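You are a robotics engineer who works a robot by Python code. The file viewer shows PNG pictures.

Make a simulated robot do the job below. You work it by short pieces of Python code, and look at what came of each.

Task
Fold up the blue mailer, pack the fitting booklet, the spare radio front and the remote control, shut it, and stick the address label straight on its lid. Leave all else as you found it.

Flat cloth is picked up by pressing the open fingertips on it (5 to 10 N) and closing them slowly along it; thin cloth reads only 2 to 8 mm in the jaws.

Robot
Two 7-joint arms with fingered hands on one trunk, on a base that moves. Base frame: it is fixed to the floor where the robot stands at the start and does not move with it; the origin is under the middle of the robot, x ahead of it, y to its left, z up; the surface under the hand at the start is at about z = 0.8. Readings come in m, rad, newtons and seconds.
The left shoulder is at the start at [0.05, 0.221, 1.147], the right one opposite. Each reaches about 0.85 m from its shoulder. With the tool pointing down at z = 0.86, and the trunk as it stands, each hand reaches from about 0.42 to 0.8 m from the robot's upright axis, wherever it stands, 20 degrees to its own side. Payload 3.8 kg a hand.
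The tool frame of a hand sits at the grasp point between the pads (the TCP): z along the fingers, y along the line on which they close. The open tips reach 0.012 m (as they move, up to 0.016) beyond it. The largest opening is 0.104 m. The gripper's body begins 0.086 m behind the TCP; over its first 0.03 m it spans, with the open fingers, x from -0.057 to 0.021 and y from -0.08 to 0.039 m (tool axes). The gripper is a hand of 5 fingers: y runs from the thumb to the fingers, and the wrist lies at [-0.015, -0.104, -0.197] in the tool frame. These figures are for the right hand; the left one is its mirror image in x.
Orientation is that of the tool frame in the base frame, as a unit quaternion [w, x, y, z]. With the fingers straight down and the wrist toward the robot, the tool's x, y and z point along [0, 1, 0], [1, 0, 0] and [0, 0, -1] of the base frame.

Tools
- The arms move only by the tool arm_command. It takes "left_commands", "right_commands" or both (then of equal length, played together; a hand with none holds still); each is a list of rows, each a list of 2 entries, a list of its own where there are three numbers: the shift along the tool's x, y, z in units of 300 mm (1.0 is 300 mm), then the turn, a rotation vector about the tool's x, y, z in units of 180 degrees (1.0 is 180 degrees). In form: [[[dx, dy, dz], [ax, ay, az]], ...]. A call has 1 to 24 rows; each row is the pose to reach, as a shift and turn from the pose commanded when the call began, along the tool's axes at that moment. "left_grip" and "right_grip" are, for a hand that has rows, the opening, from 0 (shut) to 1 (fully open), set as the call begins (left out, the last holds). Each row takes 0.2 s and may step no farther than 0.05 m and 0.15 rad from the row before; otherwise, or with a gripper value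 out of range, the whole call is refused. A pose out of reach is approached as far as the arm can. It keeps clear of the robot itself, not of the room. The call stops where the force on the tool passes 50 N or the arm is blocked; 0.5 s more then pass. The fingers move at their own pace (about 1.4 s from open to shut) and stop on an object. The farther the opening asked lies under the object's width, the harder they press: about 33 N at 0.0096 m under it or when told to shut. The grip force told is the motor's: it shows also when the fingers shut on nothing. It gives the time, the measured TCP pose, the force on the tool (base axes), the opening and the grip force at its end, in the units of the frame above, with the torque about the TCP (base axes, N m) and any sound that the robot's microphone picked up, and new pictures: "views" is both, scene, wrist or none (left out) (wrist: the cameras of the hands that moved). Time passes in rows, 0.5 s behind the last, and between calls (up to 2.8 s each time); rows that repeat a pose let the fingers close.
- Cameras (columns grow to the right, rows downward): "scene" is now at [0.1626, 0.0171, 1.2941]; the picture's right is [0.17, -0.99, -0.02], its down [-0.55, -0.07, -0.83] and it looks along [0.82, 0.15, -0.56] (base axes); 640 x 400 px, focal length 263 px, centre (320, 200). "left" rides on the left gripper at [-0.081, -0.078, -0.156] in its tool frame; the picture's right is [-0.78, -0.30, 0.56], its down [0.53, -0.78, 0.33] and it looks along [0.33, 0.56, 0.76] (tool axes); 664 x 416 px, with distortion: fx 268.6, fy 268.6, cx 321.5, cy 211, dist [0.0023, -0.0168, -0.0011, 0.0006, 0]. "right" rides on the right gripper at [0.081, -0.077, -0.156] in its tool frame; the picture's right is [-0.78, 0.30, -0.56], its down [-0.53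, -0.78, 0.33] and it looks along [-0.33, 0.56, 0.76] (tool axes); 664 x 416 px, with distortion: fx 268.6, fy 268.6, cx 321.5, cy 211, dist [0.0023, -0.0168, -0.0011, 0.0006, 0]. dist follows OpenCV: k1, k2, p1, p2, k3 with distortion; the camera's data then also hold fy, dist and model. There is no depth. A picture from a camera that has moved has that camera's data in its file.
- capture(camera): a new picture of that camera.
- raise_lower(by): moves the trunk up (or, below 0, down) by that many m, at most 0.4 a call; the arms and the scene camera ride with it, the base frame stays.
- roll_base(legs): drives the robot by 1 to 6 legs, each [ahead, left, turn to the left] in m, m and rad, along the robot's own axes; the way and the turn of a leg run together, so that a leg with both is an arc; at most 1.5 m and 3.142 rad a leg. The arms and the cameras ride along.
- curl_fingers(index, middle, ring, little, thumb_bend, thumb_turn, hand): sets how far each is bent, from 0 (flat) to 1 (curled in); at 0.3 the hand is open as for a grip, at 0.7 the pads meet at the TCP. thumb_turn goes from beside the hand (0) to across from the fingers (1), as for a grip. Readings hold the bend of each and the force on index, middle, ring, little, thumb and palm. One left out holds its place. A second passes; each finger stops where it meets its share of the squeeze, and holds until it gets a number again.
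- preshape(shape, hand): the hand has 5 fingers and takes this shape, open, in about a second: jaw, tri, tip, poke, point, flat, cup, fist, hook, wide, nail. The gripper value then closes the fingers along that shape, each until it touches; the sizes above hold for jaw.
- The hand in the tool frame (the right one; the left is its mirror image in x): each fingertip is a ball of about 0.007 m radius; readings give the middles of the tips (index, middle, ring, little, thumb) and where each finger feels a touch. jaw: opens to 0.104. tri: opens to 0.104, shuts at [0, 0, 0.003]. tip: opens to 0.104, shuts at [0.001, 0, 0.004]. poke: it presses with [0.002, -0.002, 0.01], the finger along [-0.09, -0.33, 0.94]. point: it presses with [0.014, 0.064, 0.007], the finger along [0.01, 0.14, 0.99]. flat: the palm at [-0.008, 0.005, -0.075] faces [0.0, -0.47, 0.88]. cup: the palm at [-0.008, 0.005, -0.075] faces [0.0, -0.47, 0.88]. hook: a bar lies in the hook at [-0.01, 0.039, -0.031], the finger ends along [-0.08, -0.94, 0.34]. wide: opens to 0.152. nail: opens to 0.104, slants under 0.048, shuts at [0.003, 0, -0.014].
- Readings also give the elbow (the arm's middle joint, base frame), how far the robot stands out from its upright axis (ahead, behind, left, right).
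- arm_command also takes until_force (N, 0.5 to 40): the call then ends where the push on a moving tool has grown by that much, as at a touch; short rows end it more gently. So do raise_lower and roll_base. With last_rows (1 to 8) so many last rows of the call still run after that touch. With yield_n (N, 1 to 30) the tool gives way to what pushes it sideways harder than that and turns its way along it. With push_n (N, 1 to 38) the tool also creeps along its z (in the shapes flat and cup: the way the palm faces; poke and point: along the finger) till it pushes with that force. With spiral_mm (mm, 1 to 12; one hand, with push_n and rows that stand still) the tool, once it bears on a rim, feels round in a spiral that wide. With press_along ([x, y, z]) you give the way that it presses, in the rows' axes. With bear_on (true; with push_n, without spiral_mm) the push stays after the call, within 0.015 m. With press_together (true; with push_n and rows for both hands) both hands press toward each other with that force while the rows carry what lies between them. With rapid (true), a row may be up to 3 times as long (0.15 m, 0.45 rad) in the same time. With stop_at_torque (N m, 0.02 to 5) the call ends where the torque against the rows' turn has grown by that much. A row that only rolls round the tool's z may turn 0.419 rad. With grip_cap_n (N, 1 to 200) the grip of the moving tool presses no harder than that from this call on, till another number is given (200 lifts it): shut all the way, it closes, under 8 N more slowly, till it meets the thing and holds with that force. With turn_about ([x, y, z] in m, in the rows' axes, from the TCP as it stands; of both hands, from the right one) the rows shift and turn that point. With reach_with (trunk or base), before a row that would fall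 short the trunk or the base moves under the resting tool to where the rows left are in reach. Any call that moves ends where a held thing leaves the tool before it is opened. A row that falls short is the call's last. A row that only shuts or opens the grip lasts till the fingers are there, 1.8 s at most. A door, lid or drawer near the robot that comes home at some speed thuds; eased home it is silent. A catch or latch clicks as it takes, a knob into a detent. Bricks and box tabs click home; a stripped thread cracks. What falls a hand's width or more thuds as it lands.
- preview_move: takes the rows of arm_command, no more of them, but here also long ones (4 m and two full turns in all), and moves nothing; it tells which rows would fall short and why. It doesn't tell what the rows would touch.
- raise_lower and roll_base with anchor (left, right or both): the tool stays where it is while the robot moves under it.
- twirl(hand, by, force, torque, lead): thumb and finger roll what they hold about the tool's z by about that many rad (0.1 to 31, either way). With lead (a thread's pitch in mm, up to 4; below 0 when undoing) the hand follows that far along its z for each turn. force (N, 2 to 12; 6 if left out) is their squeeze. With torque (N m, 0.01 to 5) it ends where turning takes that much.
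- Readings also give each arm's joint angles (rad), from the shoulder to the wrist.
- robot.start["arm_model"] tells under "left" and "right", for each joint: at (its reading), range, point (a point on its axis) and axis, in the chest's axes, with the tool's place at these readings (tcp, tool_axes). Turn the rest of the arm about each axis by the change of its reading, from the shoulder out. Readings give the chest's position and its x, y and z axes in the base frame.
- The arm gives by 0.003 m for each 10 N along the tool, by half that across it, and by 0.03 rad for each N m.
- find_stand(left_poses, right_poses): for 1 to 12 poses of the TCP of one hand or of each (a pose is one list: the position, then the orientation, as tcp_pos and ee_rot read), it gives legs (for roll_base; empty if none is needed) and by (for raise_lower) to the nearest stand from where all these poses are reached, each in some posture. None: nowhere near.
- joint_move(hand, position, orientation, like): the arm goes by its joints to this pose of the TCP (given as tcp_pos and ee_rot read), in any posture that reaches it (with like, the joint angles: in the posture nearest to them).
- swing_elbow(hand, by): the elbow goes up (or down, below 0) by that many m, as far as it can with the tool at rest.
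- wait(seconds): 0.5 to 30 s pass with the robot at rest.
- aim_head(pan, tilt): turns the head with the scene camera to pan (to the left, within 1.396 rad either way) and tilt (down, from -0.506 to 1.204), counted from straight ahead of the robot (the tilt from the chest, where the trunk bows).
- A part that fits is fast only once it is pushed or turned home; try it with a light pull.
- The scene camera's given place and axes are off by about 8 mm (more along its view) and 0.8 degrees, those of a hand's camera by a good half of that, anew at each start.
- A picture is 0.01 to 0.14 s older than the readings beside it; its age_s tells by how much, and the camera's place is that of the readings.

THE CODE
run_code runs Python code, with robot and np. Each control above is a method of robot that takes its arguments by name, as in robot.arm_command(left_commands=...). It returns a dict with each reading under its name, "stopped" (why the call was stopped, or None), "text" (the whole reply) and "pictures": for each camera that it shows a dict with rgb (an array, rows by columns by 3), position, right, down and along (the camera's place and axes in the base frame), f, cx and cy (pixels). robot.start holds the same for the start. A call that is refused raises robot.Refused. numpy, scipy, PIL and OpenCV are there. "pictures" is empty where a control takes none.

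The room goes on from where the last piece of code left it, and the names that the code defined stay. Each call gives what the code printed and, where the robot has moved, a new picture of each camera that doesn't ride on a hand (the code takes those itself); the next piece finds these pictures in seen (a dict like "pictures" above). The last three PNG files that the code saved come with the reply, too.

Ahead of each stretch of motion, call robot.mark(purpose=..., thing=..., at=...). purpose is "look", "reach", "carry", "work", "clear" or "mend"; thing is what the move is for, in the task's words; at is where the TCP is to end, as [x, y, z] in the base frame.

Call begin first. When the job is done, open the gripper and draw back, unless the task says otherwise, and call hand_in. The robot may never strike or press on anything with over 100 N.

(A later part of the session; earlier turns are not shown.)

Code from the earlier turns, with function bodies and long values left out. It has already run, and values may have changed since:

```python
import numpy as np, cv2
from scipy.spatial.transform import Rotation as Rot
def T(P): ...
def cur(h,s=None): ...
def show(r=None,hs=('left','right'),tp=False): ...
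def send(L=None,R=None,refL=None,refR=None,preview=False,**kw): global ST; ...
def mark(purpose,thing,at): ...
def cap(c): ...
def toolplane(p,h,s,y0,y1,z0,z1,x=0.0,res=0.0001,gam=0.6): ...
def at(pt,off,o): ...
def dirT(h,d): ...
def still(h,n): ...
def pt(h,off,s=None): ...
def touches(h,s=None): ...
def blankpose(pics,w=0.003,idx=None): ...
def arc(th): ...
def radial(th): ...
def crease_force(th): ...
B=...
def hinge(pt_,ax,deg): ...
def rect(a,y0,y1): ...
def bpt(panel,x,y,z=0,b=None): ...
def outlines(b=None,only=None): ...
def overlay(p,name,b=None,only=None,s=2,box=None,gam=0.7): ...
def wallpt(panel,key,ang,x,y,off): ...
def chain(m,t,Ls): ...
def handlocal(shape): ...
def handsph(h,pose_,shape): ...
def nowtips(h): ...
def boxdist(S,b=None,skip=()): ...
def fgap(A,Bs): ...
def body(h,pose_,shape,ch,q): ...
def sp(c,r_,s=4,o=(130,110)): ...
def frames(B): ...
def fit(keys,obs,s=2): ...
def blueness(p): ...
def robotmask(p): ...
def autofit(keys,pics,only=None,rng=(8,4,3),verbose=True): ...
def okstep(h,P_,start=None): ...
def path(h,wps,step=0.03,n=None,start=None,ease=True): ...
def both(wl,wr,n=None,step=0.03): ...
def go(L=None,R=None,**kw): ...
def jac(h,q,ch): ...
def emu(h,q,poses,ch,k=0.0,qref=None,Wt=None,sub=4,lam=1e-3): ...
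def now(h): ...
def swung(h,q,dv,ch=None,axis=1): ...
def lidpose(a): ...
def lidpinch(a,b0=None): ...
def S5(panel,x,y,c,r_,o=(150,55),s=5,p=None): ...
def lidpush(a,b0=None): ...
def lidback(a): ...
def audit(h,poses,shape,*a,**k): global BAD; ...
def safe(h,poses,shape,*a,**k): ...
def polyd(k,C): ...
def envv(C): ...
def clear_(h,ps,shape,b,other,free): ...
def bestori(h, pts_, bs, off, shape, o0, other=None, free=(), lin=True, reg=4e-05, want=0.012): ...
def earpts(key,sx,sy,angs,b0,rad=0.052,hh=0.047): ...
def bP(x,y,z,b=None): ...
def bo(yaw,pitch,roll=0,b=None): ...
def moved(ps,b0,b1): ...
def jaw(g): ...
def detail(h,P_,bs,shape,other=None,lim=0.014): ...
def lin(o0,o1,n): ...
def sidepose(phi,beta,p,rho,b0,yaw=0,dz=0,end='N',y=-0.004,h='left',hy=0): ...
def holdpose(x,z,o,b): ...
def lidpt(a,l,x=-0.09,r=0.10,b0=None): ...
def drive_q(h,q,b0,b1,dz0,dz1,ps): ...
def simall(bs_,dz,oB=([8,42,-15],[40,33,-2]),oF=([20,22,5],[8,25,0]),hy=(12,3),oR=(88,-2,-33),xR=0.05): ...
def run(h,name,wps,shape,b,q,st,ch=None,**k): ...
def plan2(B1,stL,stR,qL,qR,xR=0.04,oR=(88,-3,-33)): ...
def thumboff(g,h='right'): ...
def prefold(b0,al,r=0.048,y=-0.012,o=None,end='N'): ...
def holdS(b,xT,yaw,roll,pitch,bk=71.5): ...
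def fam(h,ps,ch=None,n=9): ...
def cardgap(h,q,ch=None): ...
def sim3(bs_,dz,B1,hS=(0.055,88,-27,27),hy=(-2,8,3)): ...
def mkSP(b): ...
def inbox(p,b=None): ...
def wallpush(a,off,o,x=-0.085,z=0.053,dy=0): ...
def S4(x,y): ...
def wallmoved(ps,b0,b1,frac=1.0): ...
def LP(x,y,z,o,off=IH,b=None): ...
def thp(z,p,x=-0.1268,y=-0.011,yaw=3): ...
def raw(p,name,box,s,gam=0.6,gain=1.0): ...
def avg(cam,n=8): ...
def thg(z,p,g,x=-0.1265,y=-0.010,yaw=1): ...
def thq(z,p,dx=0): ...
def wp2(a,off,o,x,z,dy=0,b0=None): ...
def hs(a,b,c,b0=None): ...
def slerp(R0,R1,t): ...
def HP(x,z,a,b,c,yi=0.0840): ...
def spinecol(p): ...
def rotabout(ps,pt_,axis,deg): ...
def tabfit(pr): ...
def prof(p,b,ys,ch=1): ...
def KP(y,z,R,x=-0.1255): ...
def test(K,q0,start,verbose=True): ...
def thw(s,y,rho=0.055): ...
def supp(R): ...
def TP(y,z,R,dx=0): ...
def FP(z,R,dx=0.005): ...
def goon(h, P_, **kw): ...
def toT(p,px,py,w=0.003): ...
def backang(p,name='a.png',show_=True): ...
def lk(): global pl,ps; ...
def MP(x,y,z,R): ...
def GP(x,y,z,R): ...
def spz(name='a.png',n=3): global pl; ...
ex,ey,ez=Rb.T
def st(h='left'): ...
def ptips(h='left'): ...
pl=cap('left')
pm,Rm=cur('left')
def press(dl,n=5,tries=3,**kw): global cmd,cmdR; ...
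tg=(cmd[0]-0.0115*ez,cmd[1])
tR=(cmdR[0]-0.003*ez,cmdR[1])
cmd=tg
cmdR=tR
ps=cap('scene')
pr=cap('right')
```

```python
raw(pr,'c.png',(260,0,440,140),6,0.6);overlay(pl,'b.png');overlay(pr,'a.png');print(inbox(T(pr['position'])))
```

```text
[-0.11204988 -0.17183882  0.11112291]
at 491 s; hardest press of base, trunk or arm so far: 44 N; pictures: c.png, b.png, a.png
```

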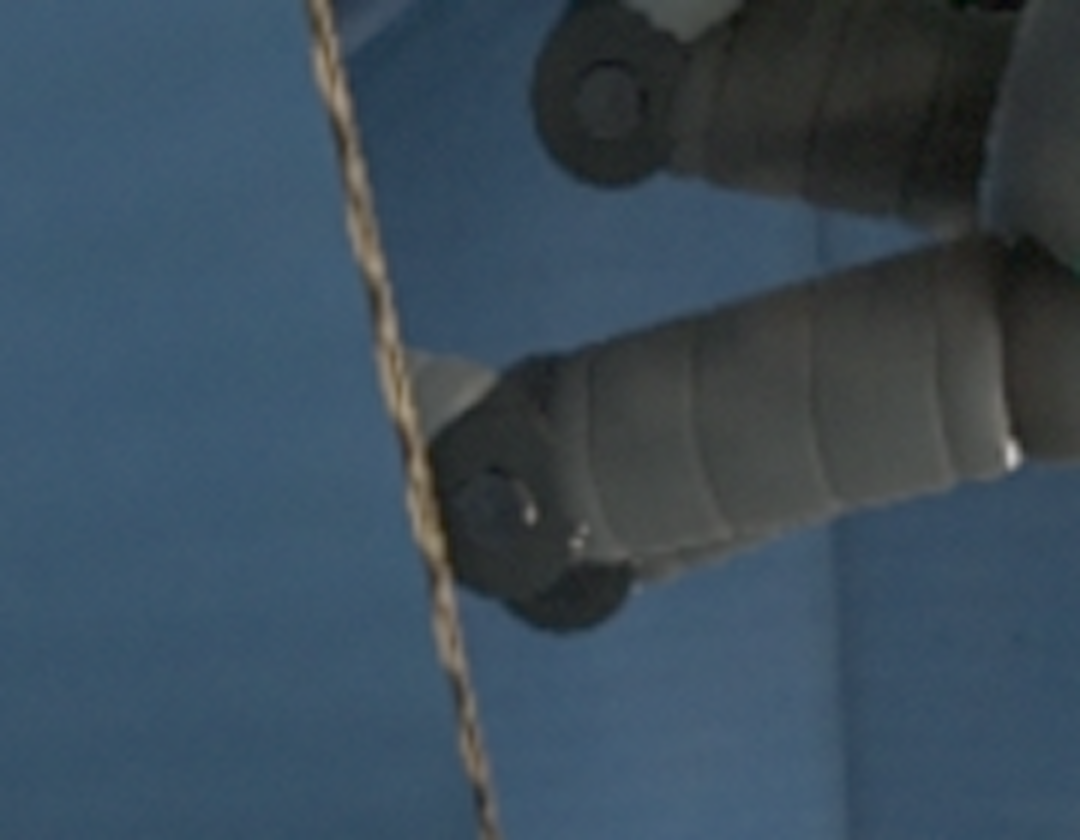

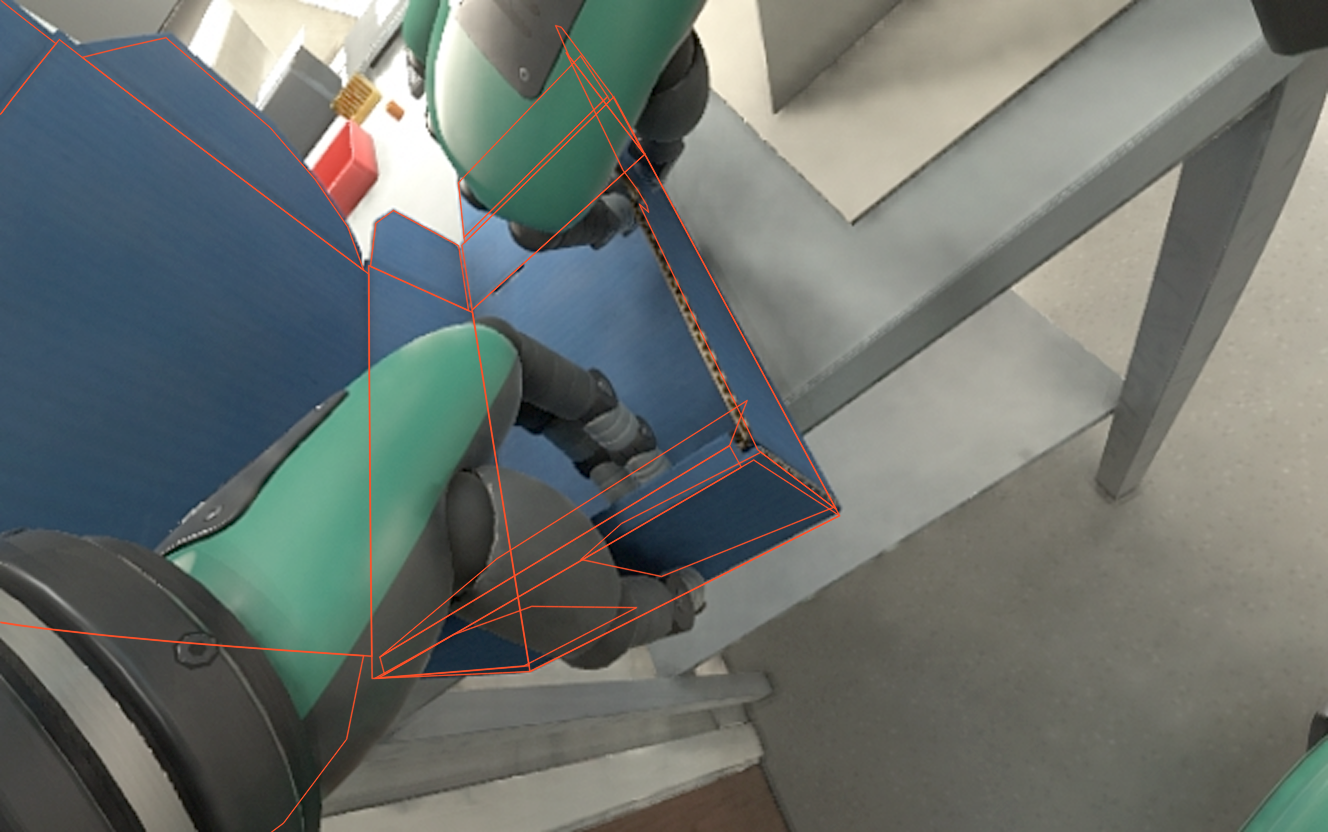

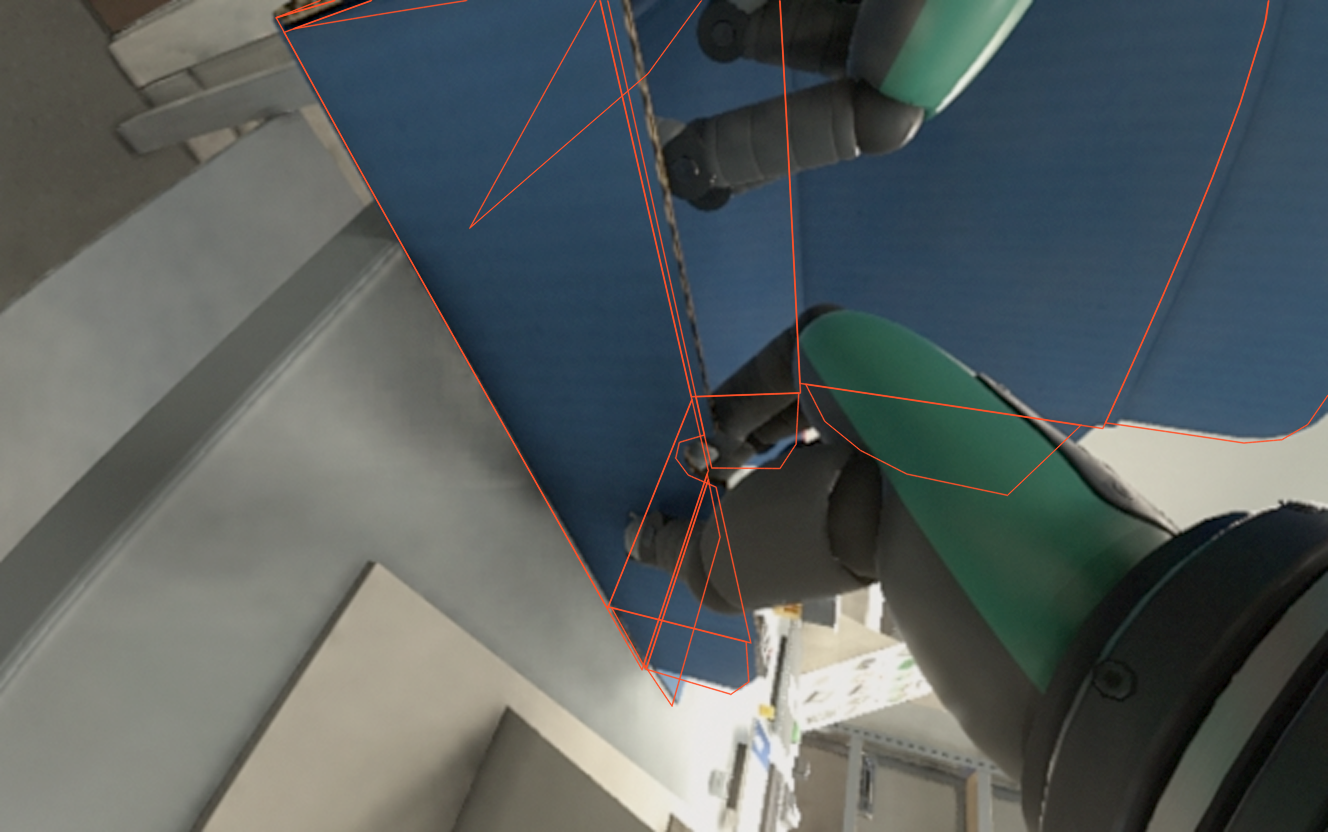

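```python
Rr=Rot.from_rotvec(ex*np.radians(1.0)).as_matrix()
tR=(cmdR[0]-0.0015*ey,Rr@cmdR[1])
pm,Rm=cur('left');piv=bP(-0.112,0.004,0.074)
q=rotabout(cmd,piv,ey,-4);tg=(q[0]-0.004*ez-0.001*ex,q[1])
r=send(L=path('left',[tg],n=3,start=cmd),R=path('right',[tR],n=3,start=cmdR),refL=cmd,refR=cmdR,grip_cap_n=40);cmd=tg;cmdR=tR;show(tp=True);st()
assert not r['stopped']
ST=robot.wait(seconds=10);show(tp=True);st()
J=spz(n=2);ps=cap('scene');pr=cap('right')
autofit(['back'],[ps],only=['lid','tuck','wF'],rng=(5,3,2))
raw(pr,'c.png',(260,0,440,140),6,0.6)
```

```text
t 491.7 stopped: None []
  left [-0.2854 -0.027   0.0295] [-4.9  3.7  0.9] F [-0.8  3.4 32.1] gap 0.0319 ff [0.0, 0.0, 29.7, 0.0, 7.0, 0.0] elb [-0.66  0.19  0.25] [('left_touch', [None, None, [0.0255, -0.0126, -0.0465], None, [-0.0002, -0.0214, 0.0039]])]
   tips [[-0.2661, -0.035, 0.0266], [-0.2637, -0.0187, 0.0269], [-0.294, -0.0014, 0.0989], [-0.2953, 0.0087, 0.0964], [-0.3132, -0.0247, 0.0249]] bend [0.61, 0.6, 1.0, 1.0, 0.57, 1.0]
  right [-0.1586 -0.092   0.0418] [ 90.2   0.9 -38.3] F [ 2.1  1.3 13.6] gap 0.0 ff [21.6, 7.8, 2.8, 0.1, 31.7, 0.1] elb [-0.47 -0.46  0.23] [('right_touch', [[0.0056, -0.0005, 0.0033], [-0.009, -0.002, 0.0023], [-0.0272, -0.0039, 0.0014], None, [-0.0024, -0.0049, 0.0036]])]
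   tips [[-0.161, -0.0886, 0.0356], [-0.1492, -0.09, 0.0453], [-0.1358, -0.0907, 0.0587], [-0.1328, -0.0904, 0.0781], [-0.1546, -0.101, 0.0402]] bend [0.71, 0.71, 0.71, 0.72, 0.7, 1.0]
tips [[-77.8, -26.4, 25.1], [-77.2, -9.9, 25.4], [-109.3, 3.9, 97.4], [-111.7, 13.8, 94.9], [-125.8, -21.3, 23.4]]
touch [None, None, [-114.1, 3.8, 74.0], None, [-118.9, -21.2, 22.7]]
t 501.8 stopped: None []
  left [-0.2868 -0.0293  0.031 ] [-4.7  3.7  0.9] F [-1.7  2.1 31.4] gap 0.0319 ff [0.0, 0.1, 28.0, 0.0, 6.7, 0.0] elb [-0.66  0.19  0.25] [('left_mean force', [0.33, 1.68, 31.86]), ('left_touch', [None, None, [0.025, -0.0123, -0.0472], None, [-0.0003, -0.0222, 0.0045]])]
   tips [[-0.2676, -0.0372, 0.0281], [-0.2651, -0.0209, 0.0284], [-0.2955, -0.0037, 0.1004], [-0.2968, 0.0064, 0.0979], [-0.3147, -0.027, 0.0264]] bend [0.61, 0.6, 1.0, 1.0, 0.56, 1.0]
  right [-0.1587 -0.0924  0.0421] [ 90.1   1.1 -38.2] F [ 1.7 -0.  12.1] gap 0.0 ff [21.6, 7.9, 3.2, 0.0, 31.9, 0.0] elb [-0.47 -0.46  0.23] [('right_mean force', [1.42, -0.81, 13.31]), ('right_touch', [[0.0059, -0.0009, 0.0024], [-0.0092, -0.0015, 0.0038], [-0.0276, -0.0044, -0.0006], None, [-0.0031, -0.0051, 0.003]])]
   tips [[-0.1611, -0.089, 0.0359], [-0.1493, -0.0904, 0.0456], [-0.1366, -0.0914, 0.0598], [-0.1328, -0.0909, 0.0784], [-0.1547, -0.1014, 0.0404]] bend [0.71, 0.71, 0.71, 0.72, 0.7, 1.0]
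tips [[-79.0, -28.7, 26.6], [-78.4, -12.2, 26.9], [-110.5, 1.5, 98.9], [-112.9, 11.3, 96.4], [-127.0, -23.8, 24.9]]
touch [None, None, [-115.0, 0.8, 76.2], None, [-120.9, -23.8, 23.6]]
J [[-0.66, -1.65], [-1.69, 1.03], [-1.01, -0.68]] cam [-0.181 -0.109  0.179]
{'back': 83.5} n [43] med 1.06
at 502 s; hardest press of base, trunk or arm so far: 44 N; pictures: scene, a.png, c.png
```

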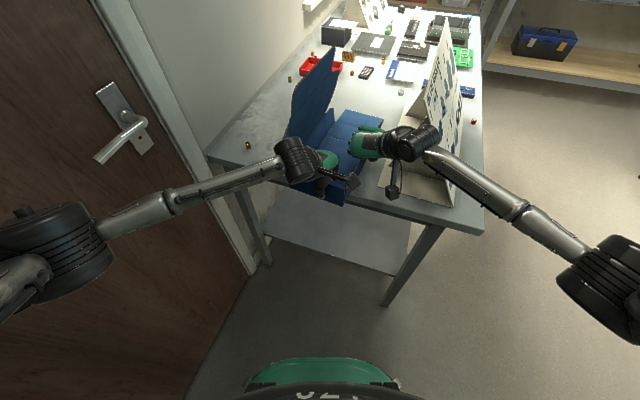

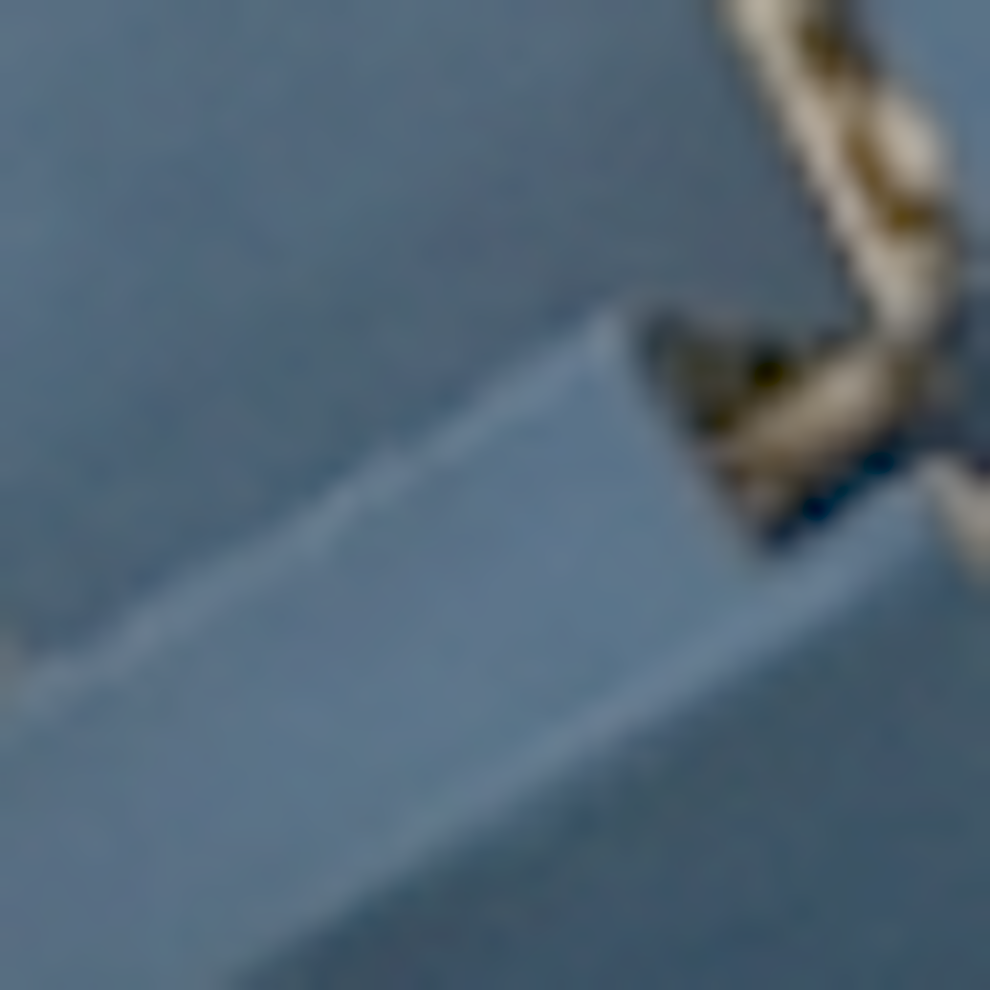

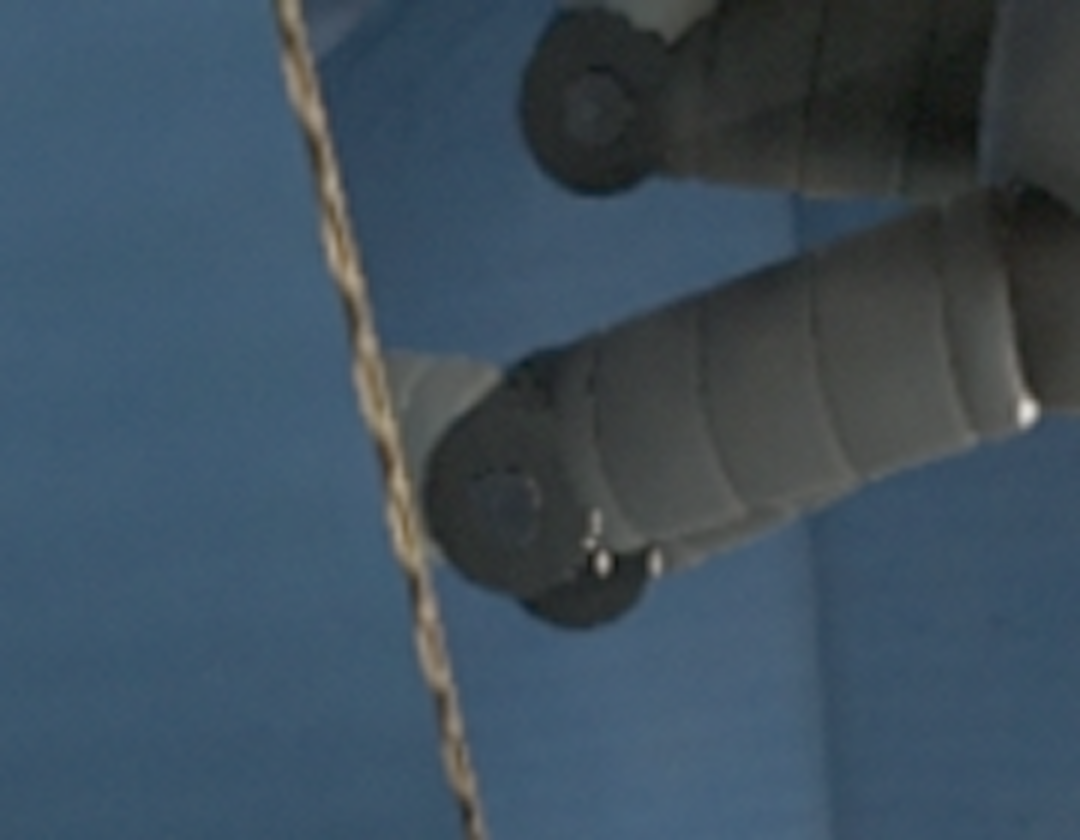

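```python
mark('work','mailer inner wall',cur('left')[0])
ST=robot.curl_fingers(index=0.85,middle=0.85,thumb_bend=0.72,hand='left');show(tp=True);st();print(ST['left_gripper_force'],[ (k,ST[k]) for k in ST if 'sound' in k or 'heard' in k])
ST=robot.wait(seconds=1.5);show(tp=True);st();print(ST['left_gripper_force'],[ (k,ST[k]) for k in ST if 'sound' in k or 'heard' in k])
J=spz(n=1);ps=cap('scene');pr=cap('right')
autofit(['back'],[ps],only=['lid','tuck','wF'],rng=(5,3,2))
raw(pr,'c.png',(260,0,440,140),6,0.6)
```

```text
t 503.1 stopped: None []
  left [-0.2846 -0.031   0.0255] [-5.   3.4  0.3] F [ 7.9 -1.7 20.2] gap 0.0117 ff [7.4, 8.9, 0.1, 10.1, 14.5, 0.0] elb [-0.66  0.19  0.25] [('left_mean force', [2.26, -1.23, 28.3]), ('left_touch', [[-0.0051, -0.0105, -0.0056], [0.0055, -0.0112, -0.0052], None, [0.0362, -0.0129, -0.0504], [0.0011, -0.0252, 0.006]])]
   tips [[-0.2931, -0.0352, 0.0308], [-0.2889, -0.0208, 0.036], [-0.2933, -0.0049, 0.0843], [-0.294, 0.0054, 0.0921], [-0.3139, -0.027, 0.0182]] bend [0.76, 0.77, 0.98, 1.0, 0.7, 1.0]
  right [-0.1585 -0.0918  0.0413] [ 90.1   1.3 -38.2] F [ 0.2  0.1 14.5] gap 0.0 ff [21.9, 8.3, 3.2, 0.0, 31.8, 0.0] elb [-0.47 -0.46  0.23] [('right_mean force', [0.59, -0.16, 14.69]), ('right_touch', [[0.006, -0.0011, 0.0037], [-0.0098, -0.0018, 0.0034], [-0.0283, -0.0049, 0.0003], None, [-0.003, -0.0044, 0.0025]])]
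   tips [[-0.1608, -0.0884, 0.0351], [-0.149, -0.0898, 0.0448], [-0.1364, -0.0909, 0.059], [-0.1326, -0.0903, 0.0776], [-0.1545, -0.1008, 0.0396]] bend [0.71, 0.71, 0.71, 0.72, 0.7, 1.0]
tips [[-104.6, -29.6, 29.3], [-102.0, -14.8, 34.5], [-108.2, 0.6, 82.8], [-110.0, 10.7, 90.6], [-126.2, -23.7, 16.7]]
touch [[-107.3, -29.8, 28.9], [-108.3, -19.2, 28.6], None, [-113.4, 11.1, 73.8], [-121.5, -23.9, 16.5]]
20.7 []
t 504.6 stopped: None []
  left [-0.2842 -0.0301  0.021 ] [-5.3  2.9 -0.6] F [10.2 -4.2 16.2] gap 0.0128 ff [7.1, 7.2, 15.9, 0.1, 17.7, 0.0] elb [-0.66  0.19  0.25] [('left_mean force', [7.08, -8.61, 16.66]), ('left_touch', [[-0.0051, -0.013, -0.0067], [0.0052, -0.0123, -0.0069], [0.0249, -0.016, -0.0525], None, [0.0006, -0.0267, 0.0057]])]
   tips [[-0.2928, -0.0342, 0.0277], [-0.2906, -0.0186, 0.0335], [-0.2947, -0.0043, 0.0833], [-0.295, 0.008, 0.0859], [-0.3161, -0.0272, 0.0135]] bend [0.77, 0.78, 1.0, 0.99, 0.7, 1.0]
  right [-0.1586 -0.0885  0.0419] [ 90.1   1.5 -38.1] F [-2.1  5.4 13.8] gap 0.0 ff [23.1, 8.7, 3.7, 0.1, 30.2, 0.1] elb [-0.47 -0.46  0.23] [('right_mean force', [1.2, 3.86, 14.37]), ('right_touch', [[0.0054, -0.0012, 0.0037], [-0.0099, -0.0027, 0.0028], [-0.0281, -0.0039, 0.0011], None, [-0.003, -0.0037, 0.0034]])]
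   tips [[-0.161, -0.0851, 0.0357], [-0.1492, -0.0865, 0.0454], [-0.1345, -0.0876, 0.059], [-0.1327, -0.087, 0.0782], [-0.1546, -0.0975, 0.0402]] bend [0.71, 0.71, 0.71, 0.72, 0.7, 1.0]
tips [[-104.4, -28.6, 26.2], [-104.0, -12.8, 32.0], [-109.6, 1.0, 81.8], [-111.3, 13.2, 84.4], [-128.3, -24.1, 12.0]]
touch [[-109.6, -28.8, 25.6], [-109.1, -18.4, 25.7], [-115.5, 1.6, 70.9], None, [-122.7, -23.4, 12.4]]
24.2 []
J [[-0.7, -1.72], [-1.78, 1.07], [-1.03, -0.72]] cam [-0.178 -0.105  0.175]
{'back': 83.8} n [52] med 0.84
at 505 s; hardest press of base, trunk or arm so far: 44 N; pictures: scene, a.png, c.png
```

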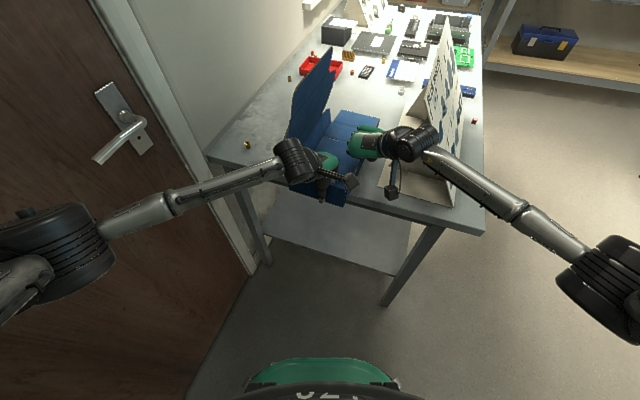

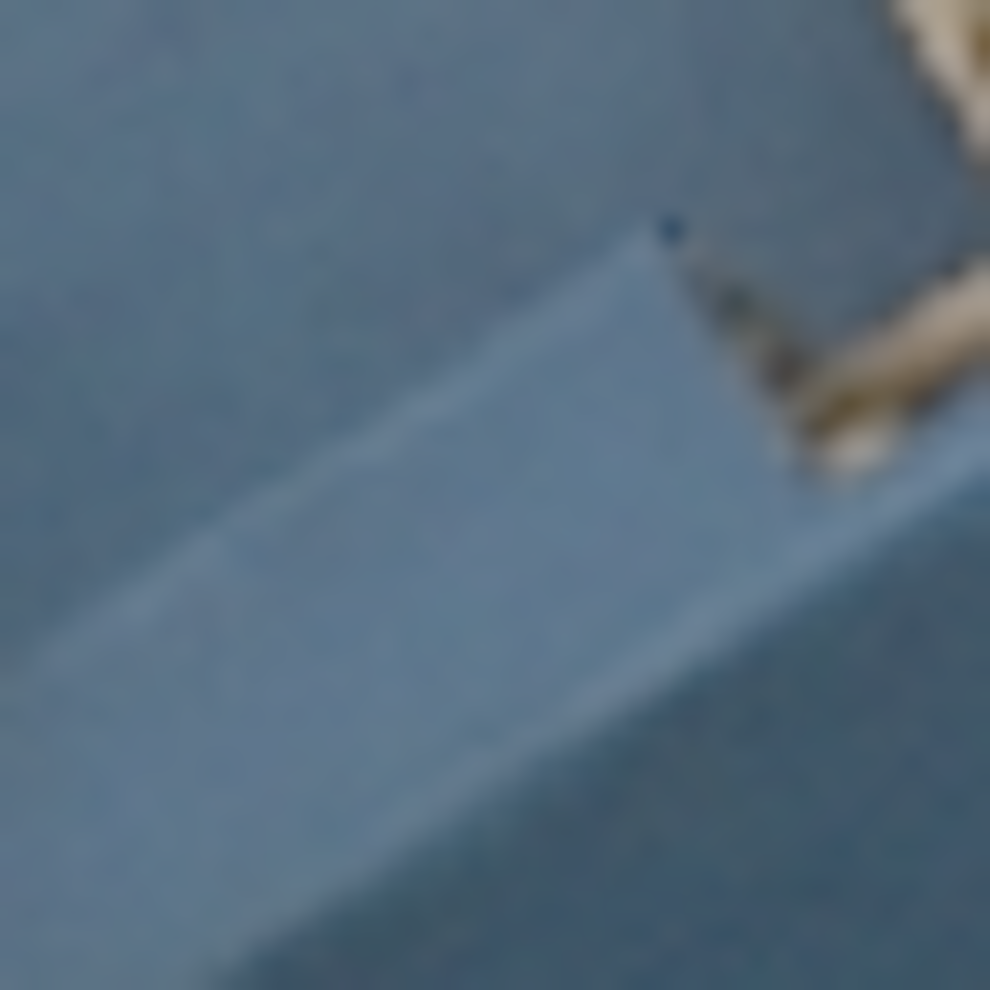

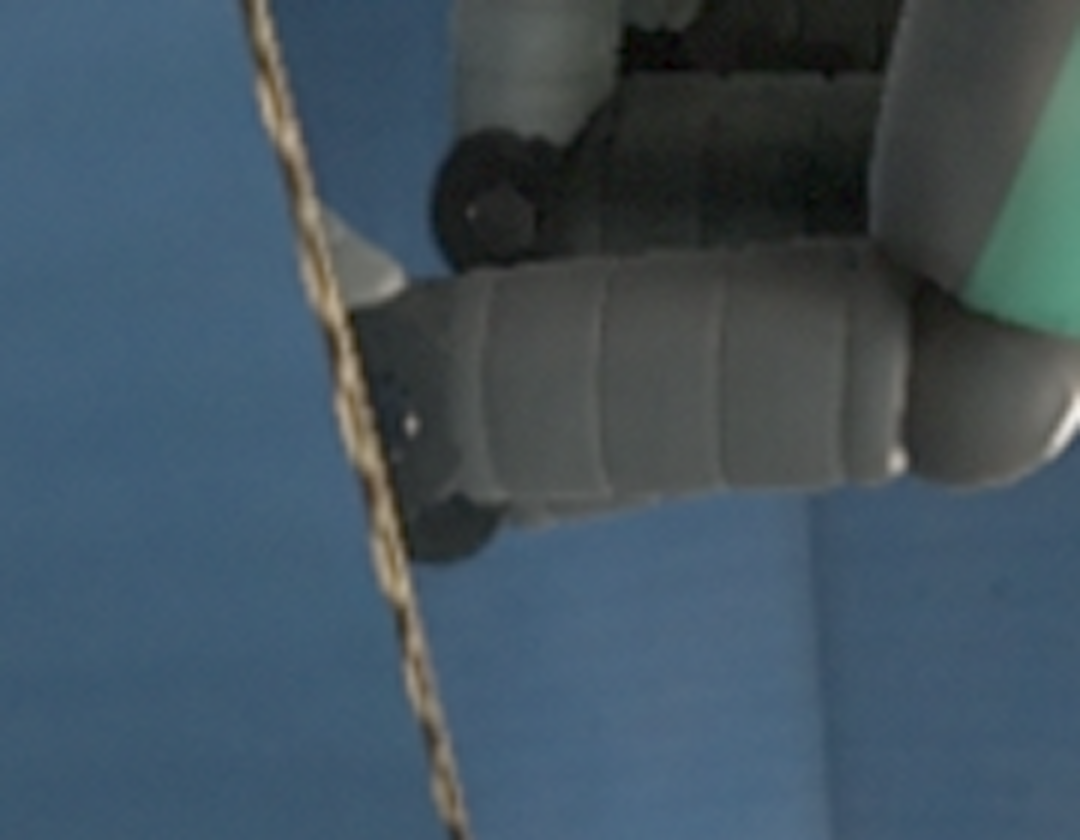

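```python
b0=dict(B);B.update(s1N=85,s2N=91)
autofit(['u','v','yaw'],[ps,pr],only=['base','s2F','sF'],rng=(5,3,2))
autofit(['back'],[ps],only=['lid','tuck','wF'],rng=(5,3,2))
overlay(pl,'b.png');overlay(pr,'c.png');overlay(ps,'a.png',s=5,box=(260,30,420,230));st();st('right');print(inbox(cmd[0]),inbox(cur('left')[0]),inbox(cmdR[0]),inbox(cur('right')[0]))
```

```text
{'u': -0.1898, 'v': -0.0132, 'yaw': -2.7} n [35, 40] med 0.27
{'back': 84.3} n [46] med 0.49
tips [[-101.8, -25.9, 26.2], [-100.4, -10.2, 32.0], [-105.1, 3.9, 81.8], [-106.0, 16.2, 84.4], [-125.4, -20.0, 12.0]]
touch [[-107.0, -25.8, 25.6], [-105.9, -15.5, 25.7], [-111.0, 4.9, 70.9], None, [-119.8, -19.6, 12.4]]
tips [[32.3, -70.4, 34.2], [44.1, -71.3, 43.9], [58.8, -71.7, 57.5], [60.6, -71.0, 76.7], [39.3, -82.5, 38.7]]
touch [[32.9, -74.9, 34.1], [44.5, -75.8, 44.3], [57.8, -76.4, 56.8], None, [39.5, -77.1, 39.5]]
[-0.09793726 -0.01817248  0.00988901] [-0.09346892 -0.02134547  0.0195    ] [ 0.03517171 -0.07933206  0.0304    ] [ 0.03479689 -0.07370254  0.0404    ]
at 505 s; hardest press of base, trunk or arm so far: 44 N; pictures: b.png, c.png, a.png
```

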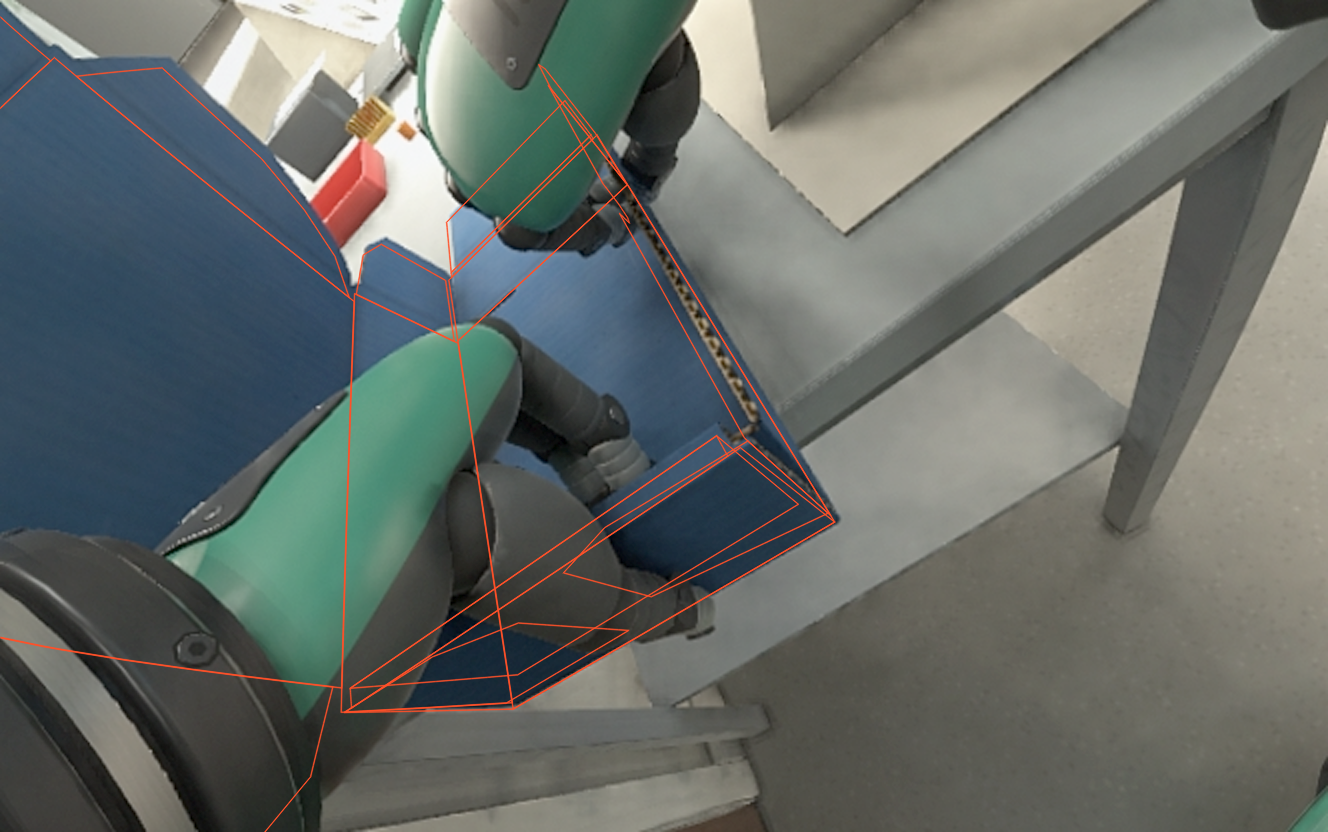

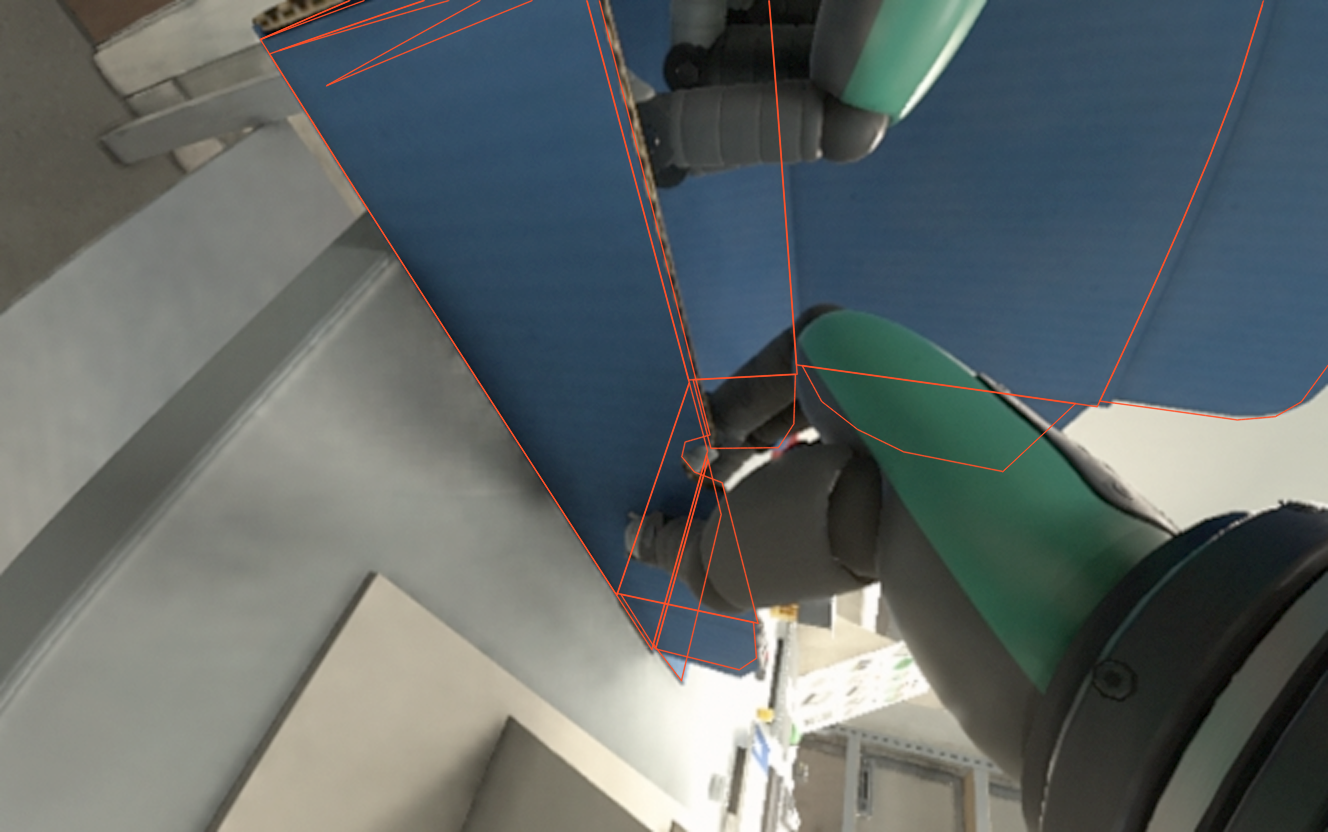

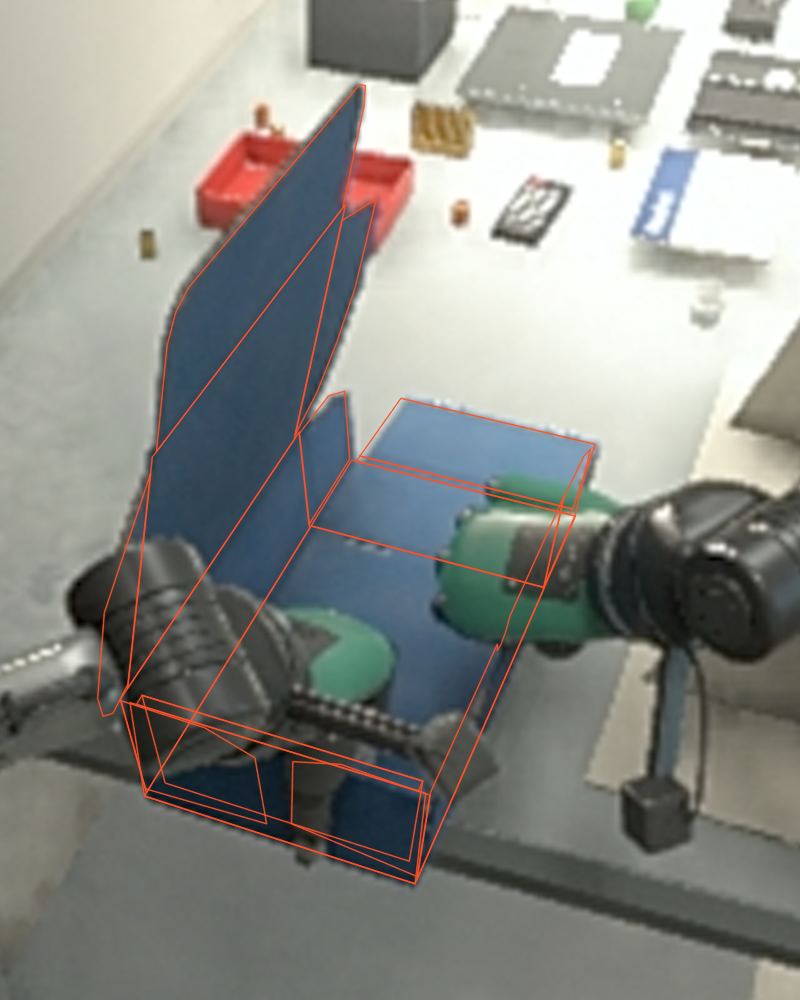

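```python
Rb=frames(B)['base'][:3,:3];ex,ey,ez=Rb.T
pm,Rm=cur('left');pR,RR=cur('right')
tg=(pm+0.001*ex-0.002*ez,Rm);tR=(pR+0.001*ey-0.009*ez,cmdR[1])
r=send(L=path('left',[tg],n=3,start=cmd)+[tg]*3,R=path('right',[tR],n=3,start=cmdR),refL=cmd,refR=cmdR);cmd=tg;cmdR=tR;show(tp=True);st();print(ST['left_gripper_force'])
J=spz(n=1)
```

```text
t 505.8 stopped: None []
  left [-0.2838 -0.0308  0.0226] [-5.7  2.4 -0.6] F [-2.6  0.8  6.2] gap 0.0131 ff [5.4, 4.2, 8.4, 0.1, 19.9, 0.1] elb [-0.66  0.19  0.25] [('left_mean force', [-1.74, 2.33, 6.58]), ('left_touch', [[-0.0052, -0.0142, -0.0074], [0.0055, -0.0135, -0.0068], [0.0249, -0.0161, -0.0474], None, [-0.0003, -0.0283, 0.0061]])]
   tips [[-0.2939, -0.0349, 0.0307], [-0.291, -0.0198, 0.0347], [-0.296, -0.005, 0.0863], [-0.2927, 0.0078, 0.0886], [-0.3167, -0.0274, 0.0154]] bend [0.77, 0.78, 1.0, 1.0, 0.7, 1.0]
  right [-0.1591 -0.0873  0.0422] [ 90.4   0.8 -38.2] F [-3.1 -3.  14.2] gap 0.0 ff [20.2, 7.5, 4.0, 0.0, 34.1, 0.0] elb [-0.47 -0.46  0.23] [('right_mean force', [-3.74, -1.22, 13.72]), ('right_touch', [[0.0043, -0.0017, 0.0026], [-0.0101, -0.0027, 0.0032], [-0.0276, -0.0031, -0.0003], None, [-0.0016, -0.0057, 0.0026]])]
   tips [[-0.1612, -0.0854, 0.0366], [-0.1497, -0.0853, 0.0457], [-0.1356, -0.0863, 0.0605], [-0.1332, -0.0856, 0.0785], [-0.1551, -0.0963, 0.0406]] bend [0.71, 0.71, 0.71, 0.72, 0.7, 1.0]
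tips [[-102.9, -26.6, 29.2], [-100.7, -11.4, 33.2], [-106.5, 3.1, 84.8], [-103.8, 16.0, 87.1], [-126.0, -20.2, 13.9]]
touch [[-107.8, -26.4, 27.9], [-106.5, -15.7, 27.3], [-109.8, 4.2, 67.5], None, [-121.0, -20.9, 13.8]]
19.6
J [[-0.86, -1.64], [-1.75, 1.2], [-0.99, -0.73]] cam [-0.179 -0.098  0.176]
at 506 s; hardest press of base, trunk or arm so far: 44 N; pictures: scene, a.png
```

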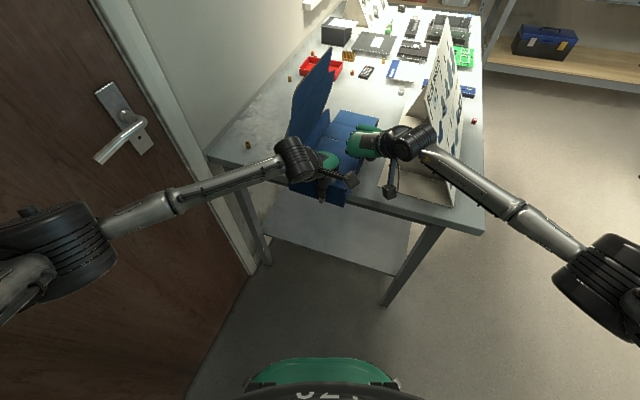

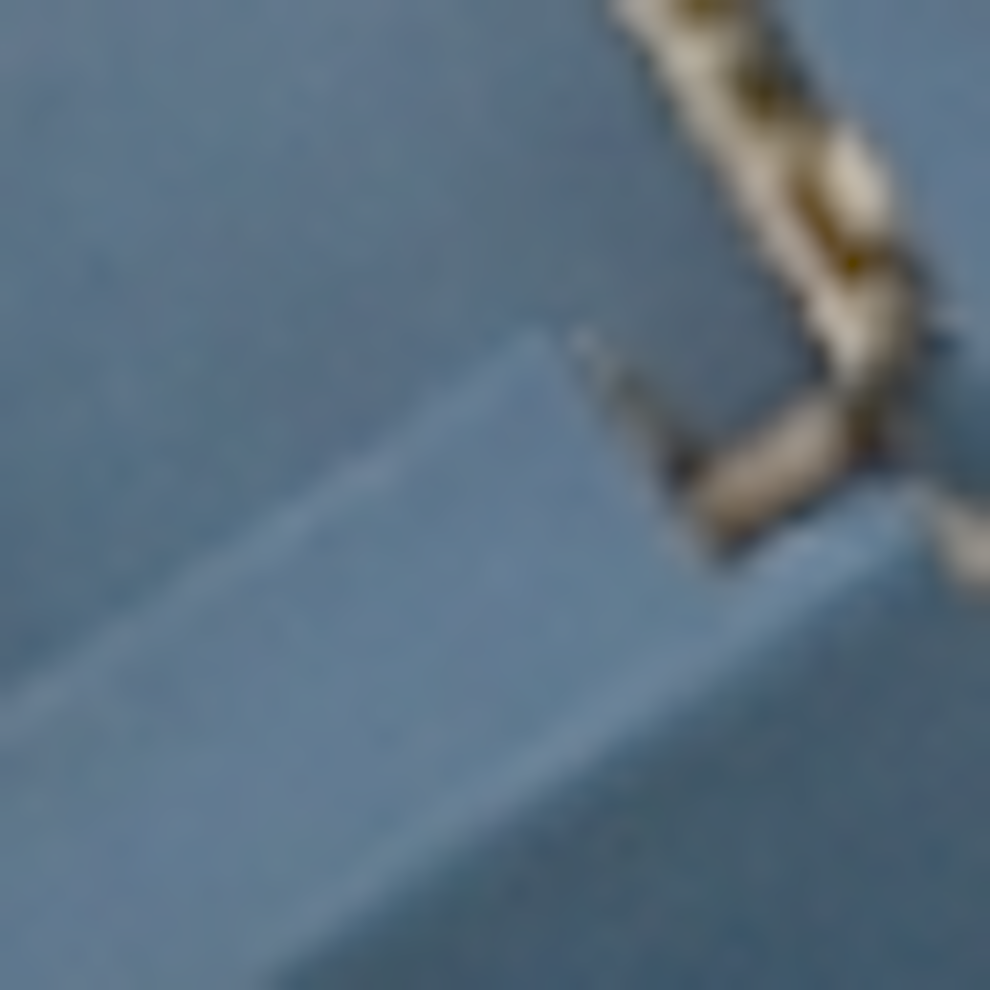

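```python
mark('mend','mailer inner wall',bP(-0.104,-0.021,0.094))
ST=robot.curl_fingers(index=0.6,middle=0.6,thumb_bend=0.52,hand='left');show(hs=('left',),tp=True);st()
pm,Rm=cur('left');yy=-0.021
P13=path('left',[(pm+0.02*ez+0.001*ex,Rm),(bP(-0.100,yy,0.065),hs(84,0,-88)),(bP(-0.108,yy,0.094),hs(78,0,-88))],n=6)
r=send(L=P13);show(tp=True);st();cmd=P13[-1]
J=spz(n=1);pr=cap('right');raw(pr,'c.png',(260,0,440,140),6,0.6)
```

```text
t 506.8 stopped: None []
  left [-0.2822 -0.0315  0.0196] [-5.5  3.  -0.2] F [ 2.5 -0.5  1.3] gap 0.0536 ff [0.0, 0.0, 4.5, 0.0, 0.1, 0.1] elb [-0.66  0.18  0.25] [('left_mean force', [0.98, -0.31, 2.88]), ('left_touch', [None, None, [0.0264, -0.0137, -0.0471], None, None])]
   tips [[-0.2642, -0.0407, 0.0162], [-0.2628, -0.0253, 0.0164], [-0.2939, -0.0057, 0.083], [-0.2929, 0.0053, 0.086], [-0.3305, -0.0258, 0.0144]] bend [0.6, 0.61, 1.0, 1.0, 0.41, 1.0]
tips [[-72.9, -31.0, 14.7], [-72.3, -15.5, 14.9], [-104.3, 2.5, 81.5], [-103.8, 13.6, 84.5], [-139.9, -19.3, 12.9]]
touch [None, None, [-106.2, 4.6, 64.3], None, None]
t 509.1 stopped: None []
  left [-0.299  -0.0275  0.0932] [-0.5 12.  -0.7] F [1.  0.  0.4] gap 0.0369 ff [0.1, 0.0, 0.0, 0.0, 0.1, 0.0] elb [-0.68  0.21  0.26] []
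   tips [[-0.2791, -0.0346, 0.0932], [-0.2785, -0.0159, 0.0934], [-0.3227, -0.0023, 0.1534], [-0.3232, 0.0088, 0.1563], [-0.33, -0.0282, 0.0834]] bend [0.61, 0.6, 1.0, 1.0, 0.54, 1.0]
  right [-0.1588 -0.0864  0.0417] [ 90.3   0.9 -38.1] F [-4.2 -2.9 14.9] gap 0.0 ff [20.0, 8.0, 4.3, 0.1, 34.4, 0.0] elb [-0.47 -0.45  0.23] [('right_touch', [[0.0043, -0.0024, 0.0026], [-0.0097, -0.0027, 0.003], [-0.0274, -0.0027, 0.0004], None, [-0.0022, -0.0051, 0.0027]])]
   tips [[-0.1609, -0.0846, 0.0361], [-0.1494, -0.0844, 0.0452], [-0.1361, -0.0839, 0.0582], [-0.1329, -0.0847, 0.078], [-0.1548, -0.0954, 0.0401]] bend [0.71, 0.71, 0.71, 0.72, 0.7, 1.0]
tips [[-88.1, -25.6, 91.7], [-88.4, -6.9, 91.9], [-133.2, 4.5, 151.9], [-134.2, 15.6, 154.8], [-139.3, -21.6, 81.9]]
touch []
J [[-0.54, -1.2], [-1.35, 0.69], [-0.6, -0.61]] cam [-0.211 -0.103  0.231]
at 509 s; hardest press of base, trunk or arm so far: 44 N; pictures: scene, a.png, c.png
```

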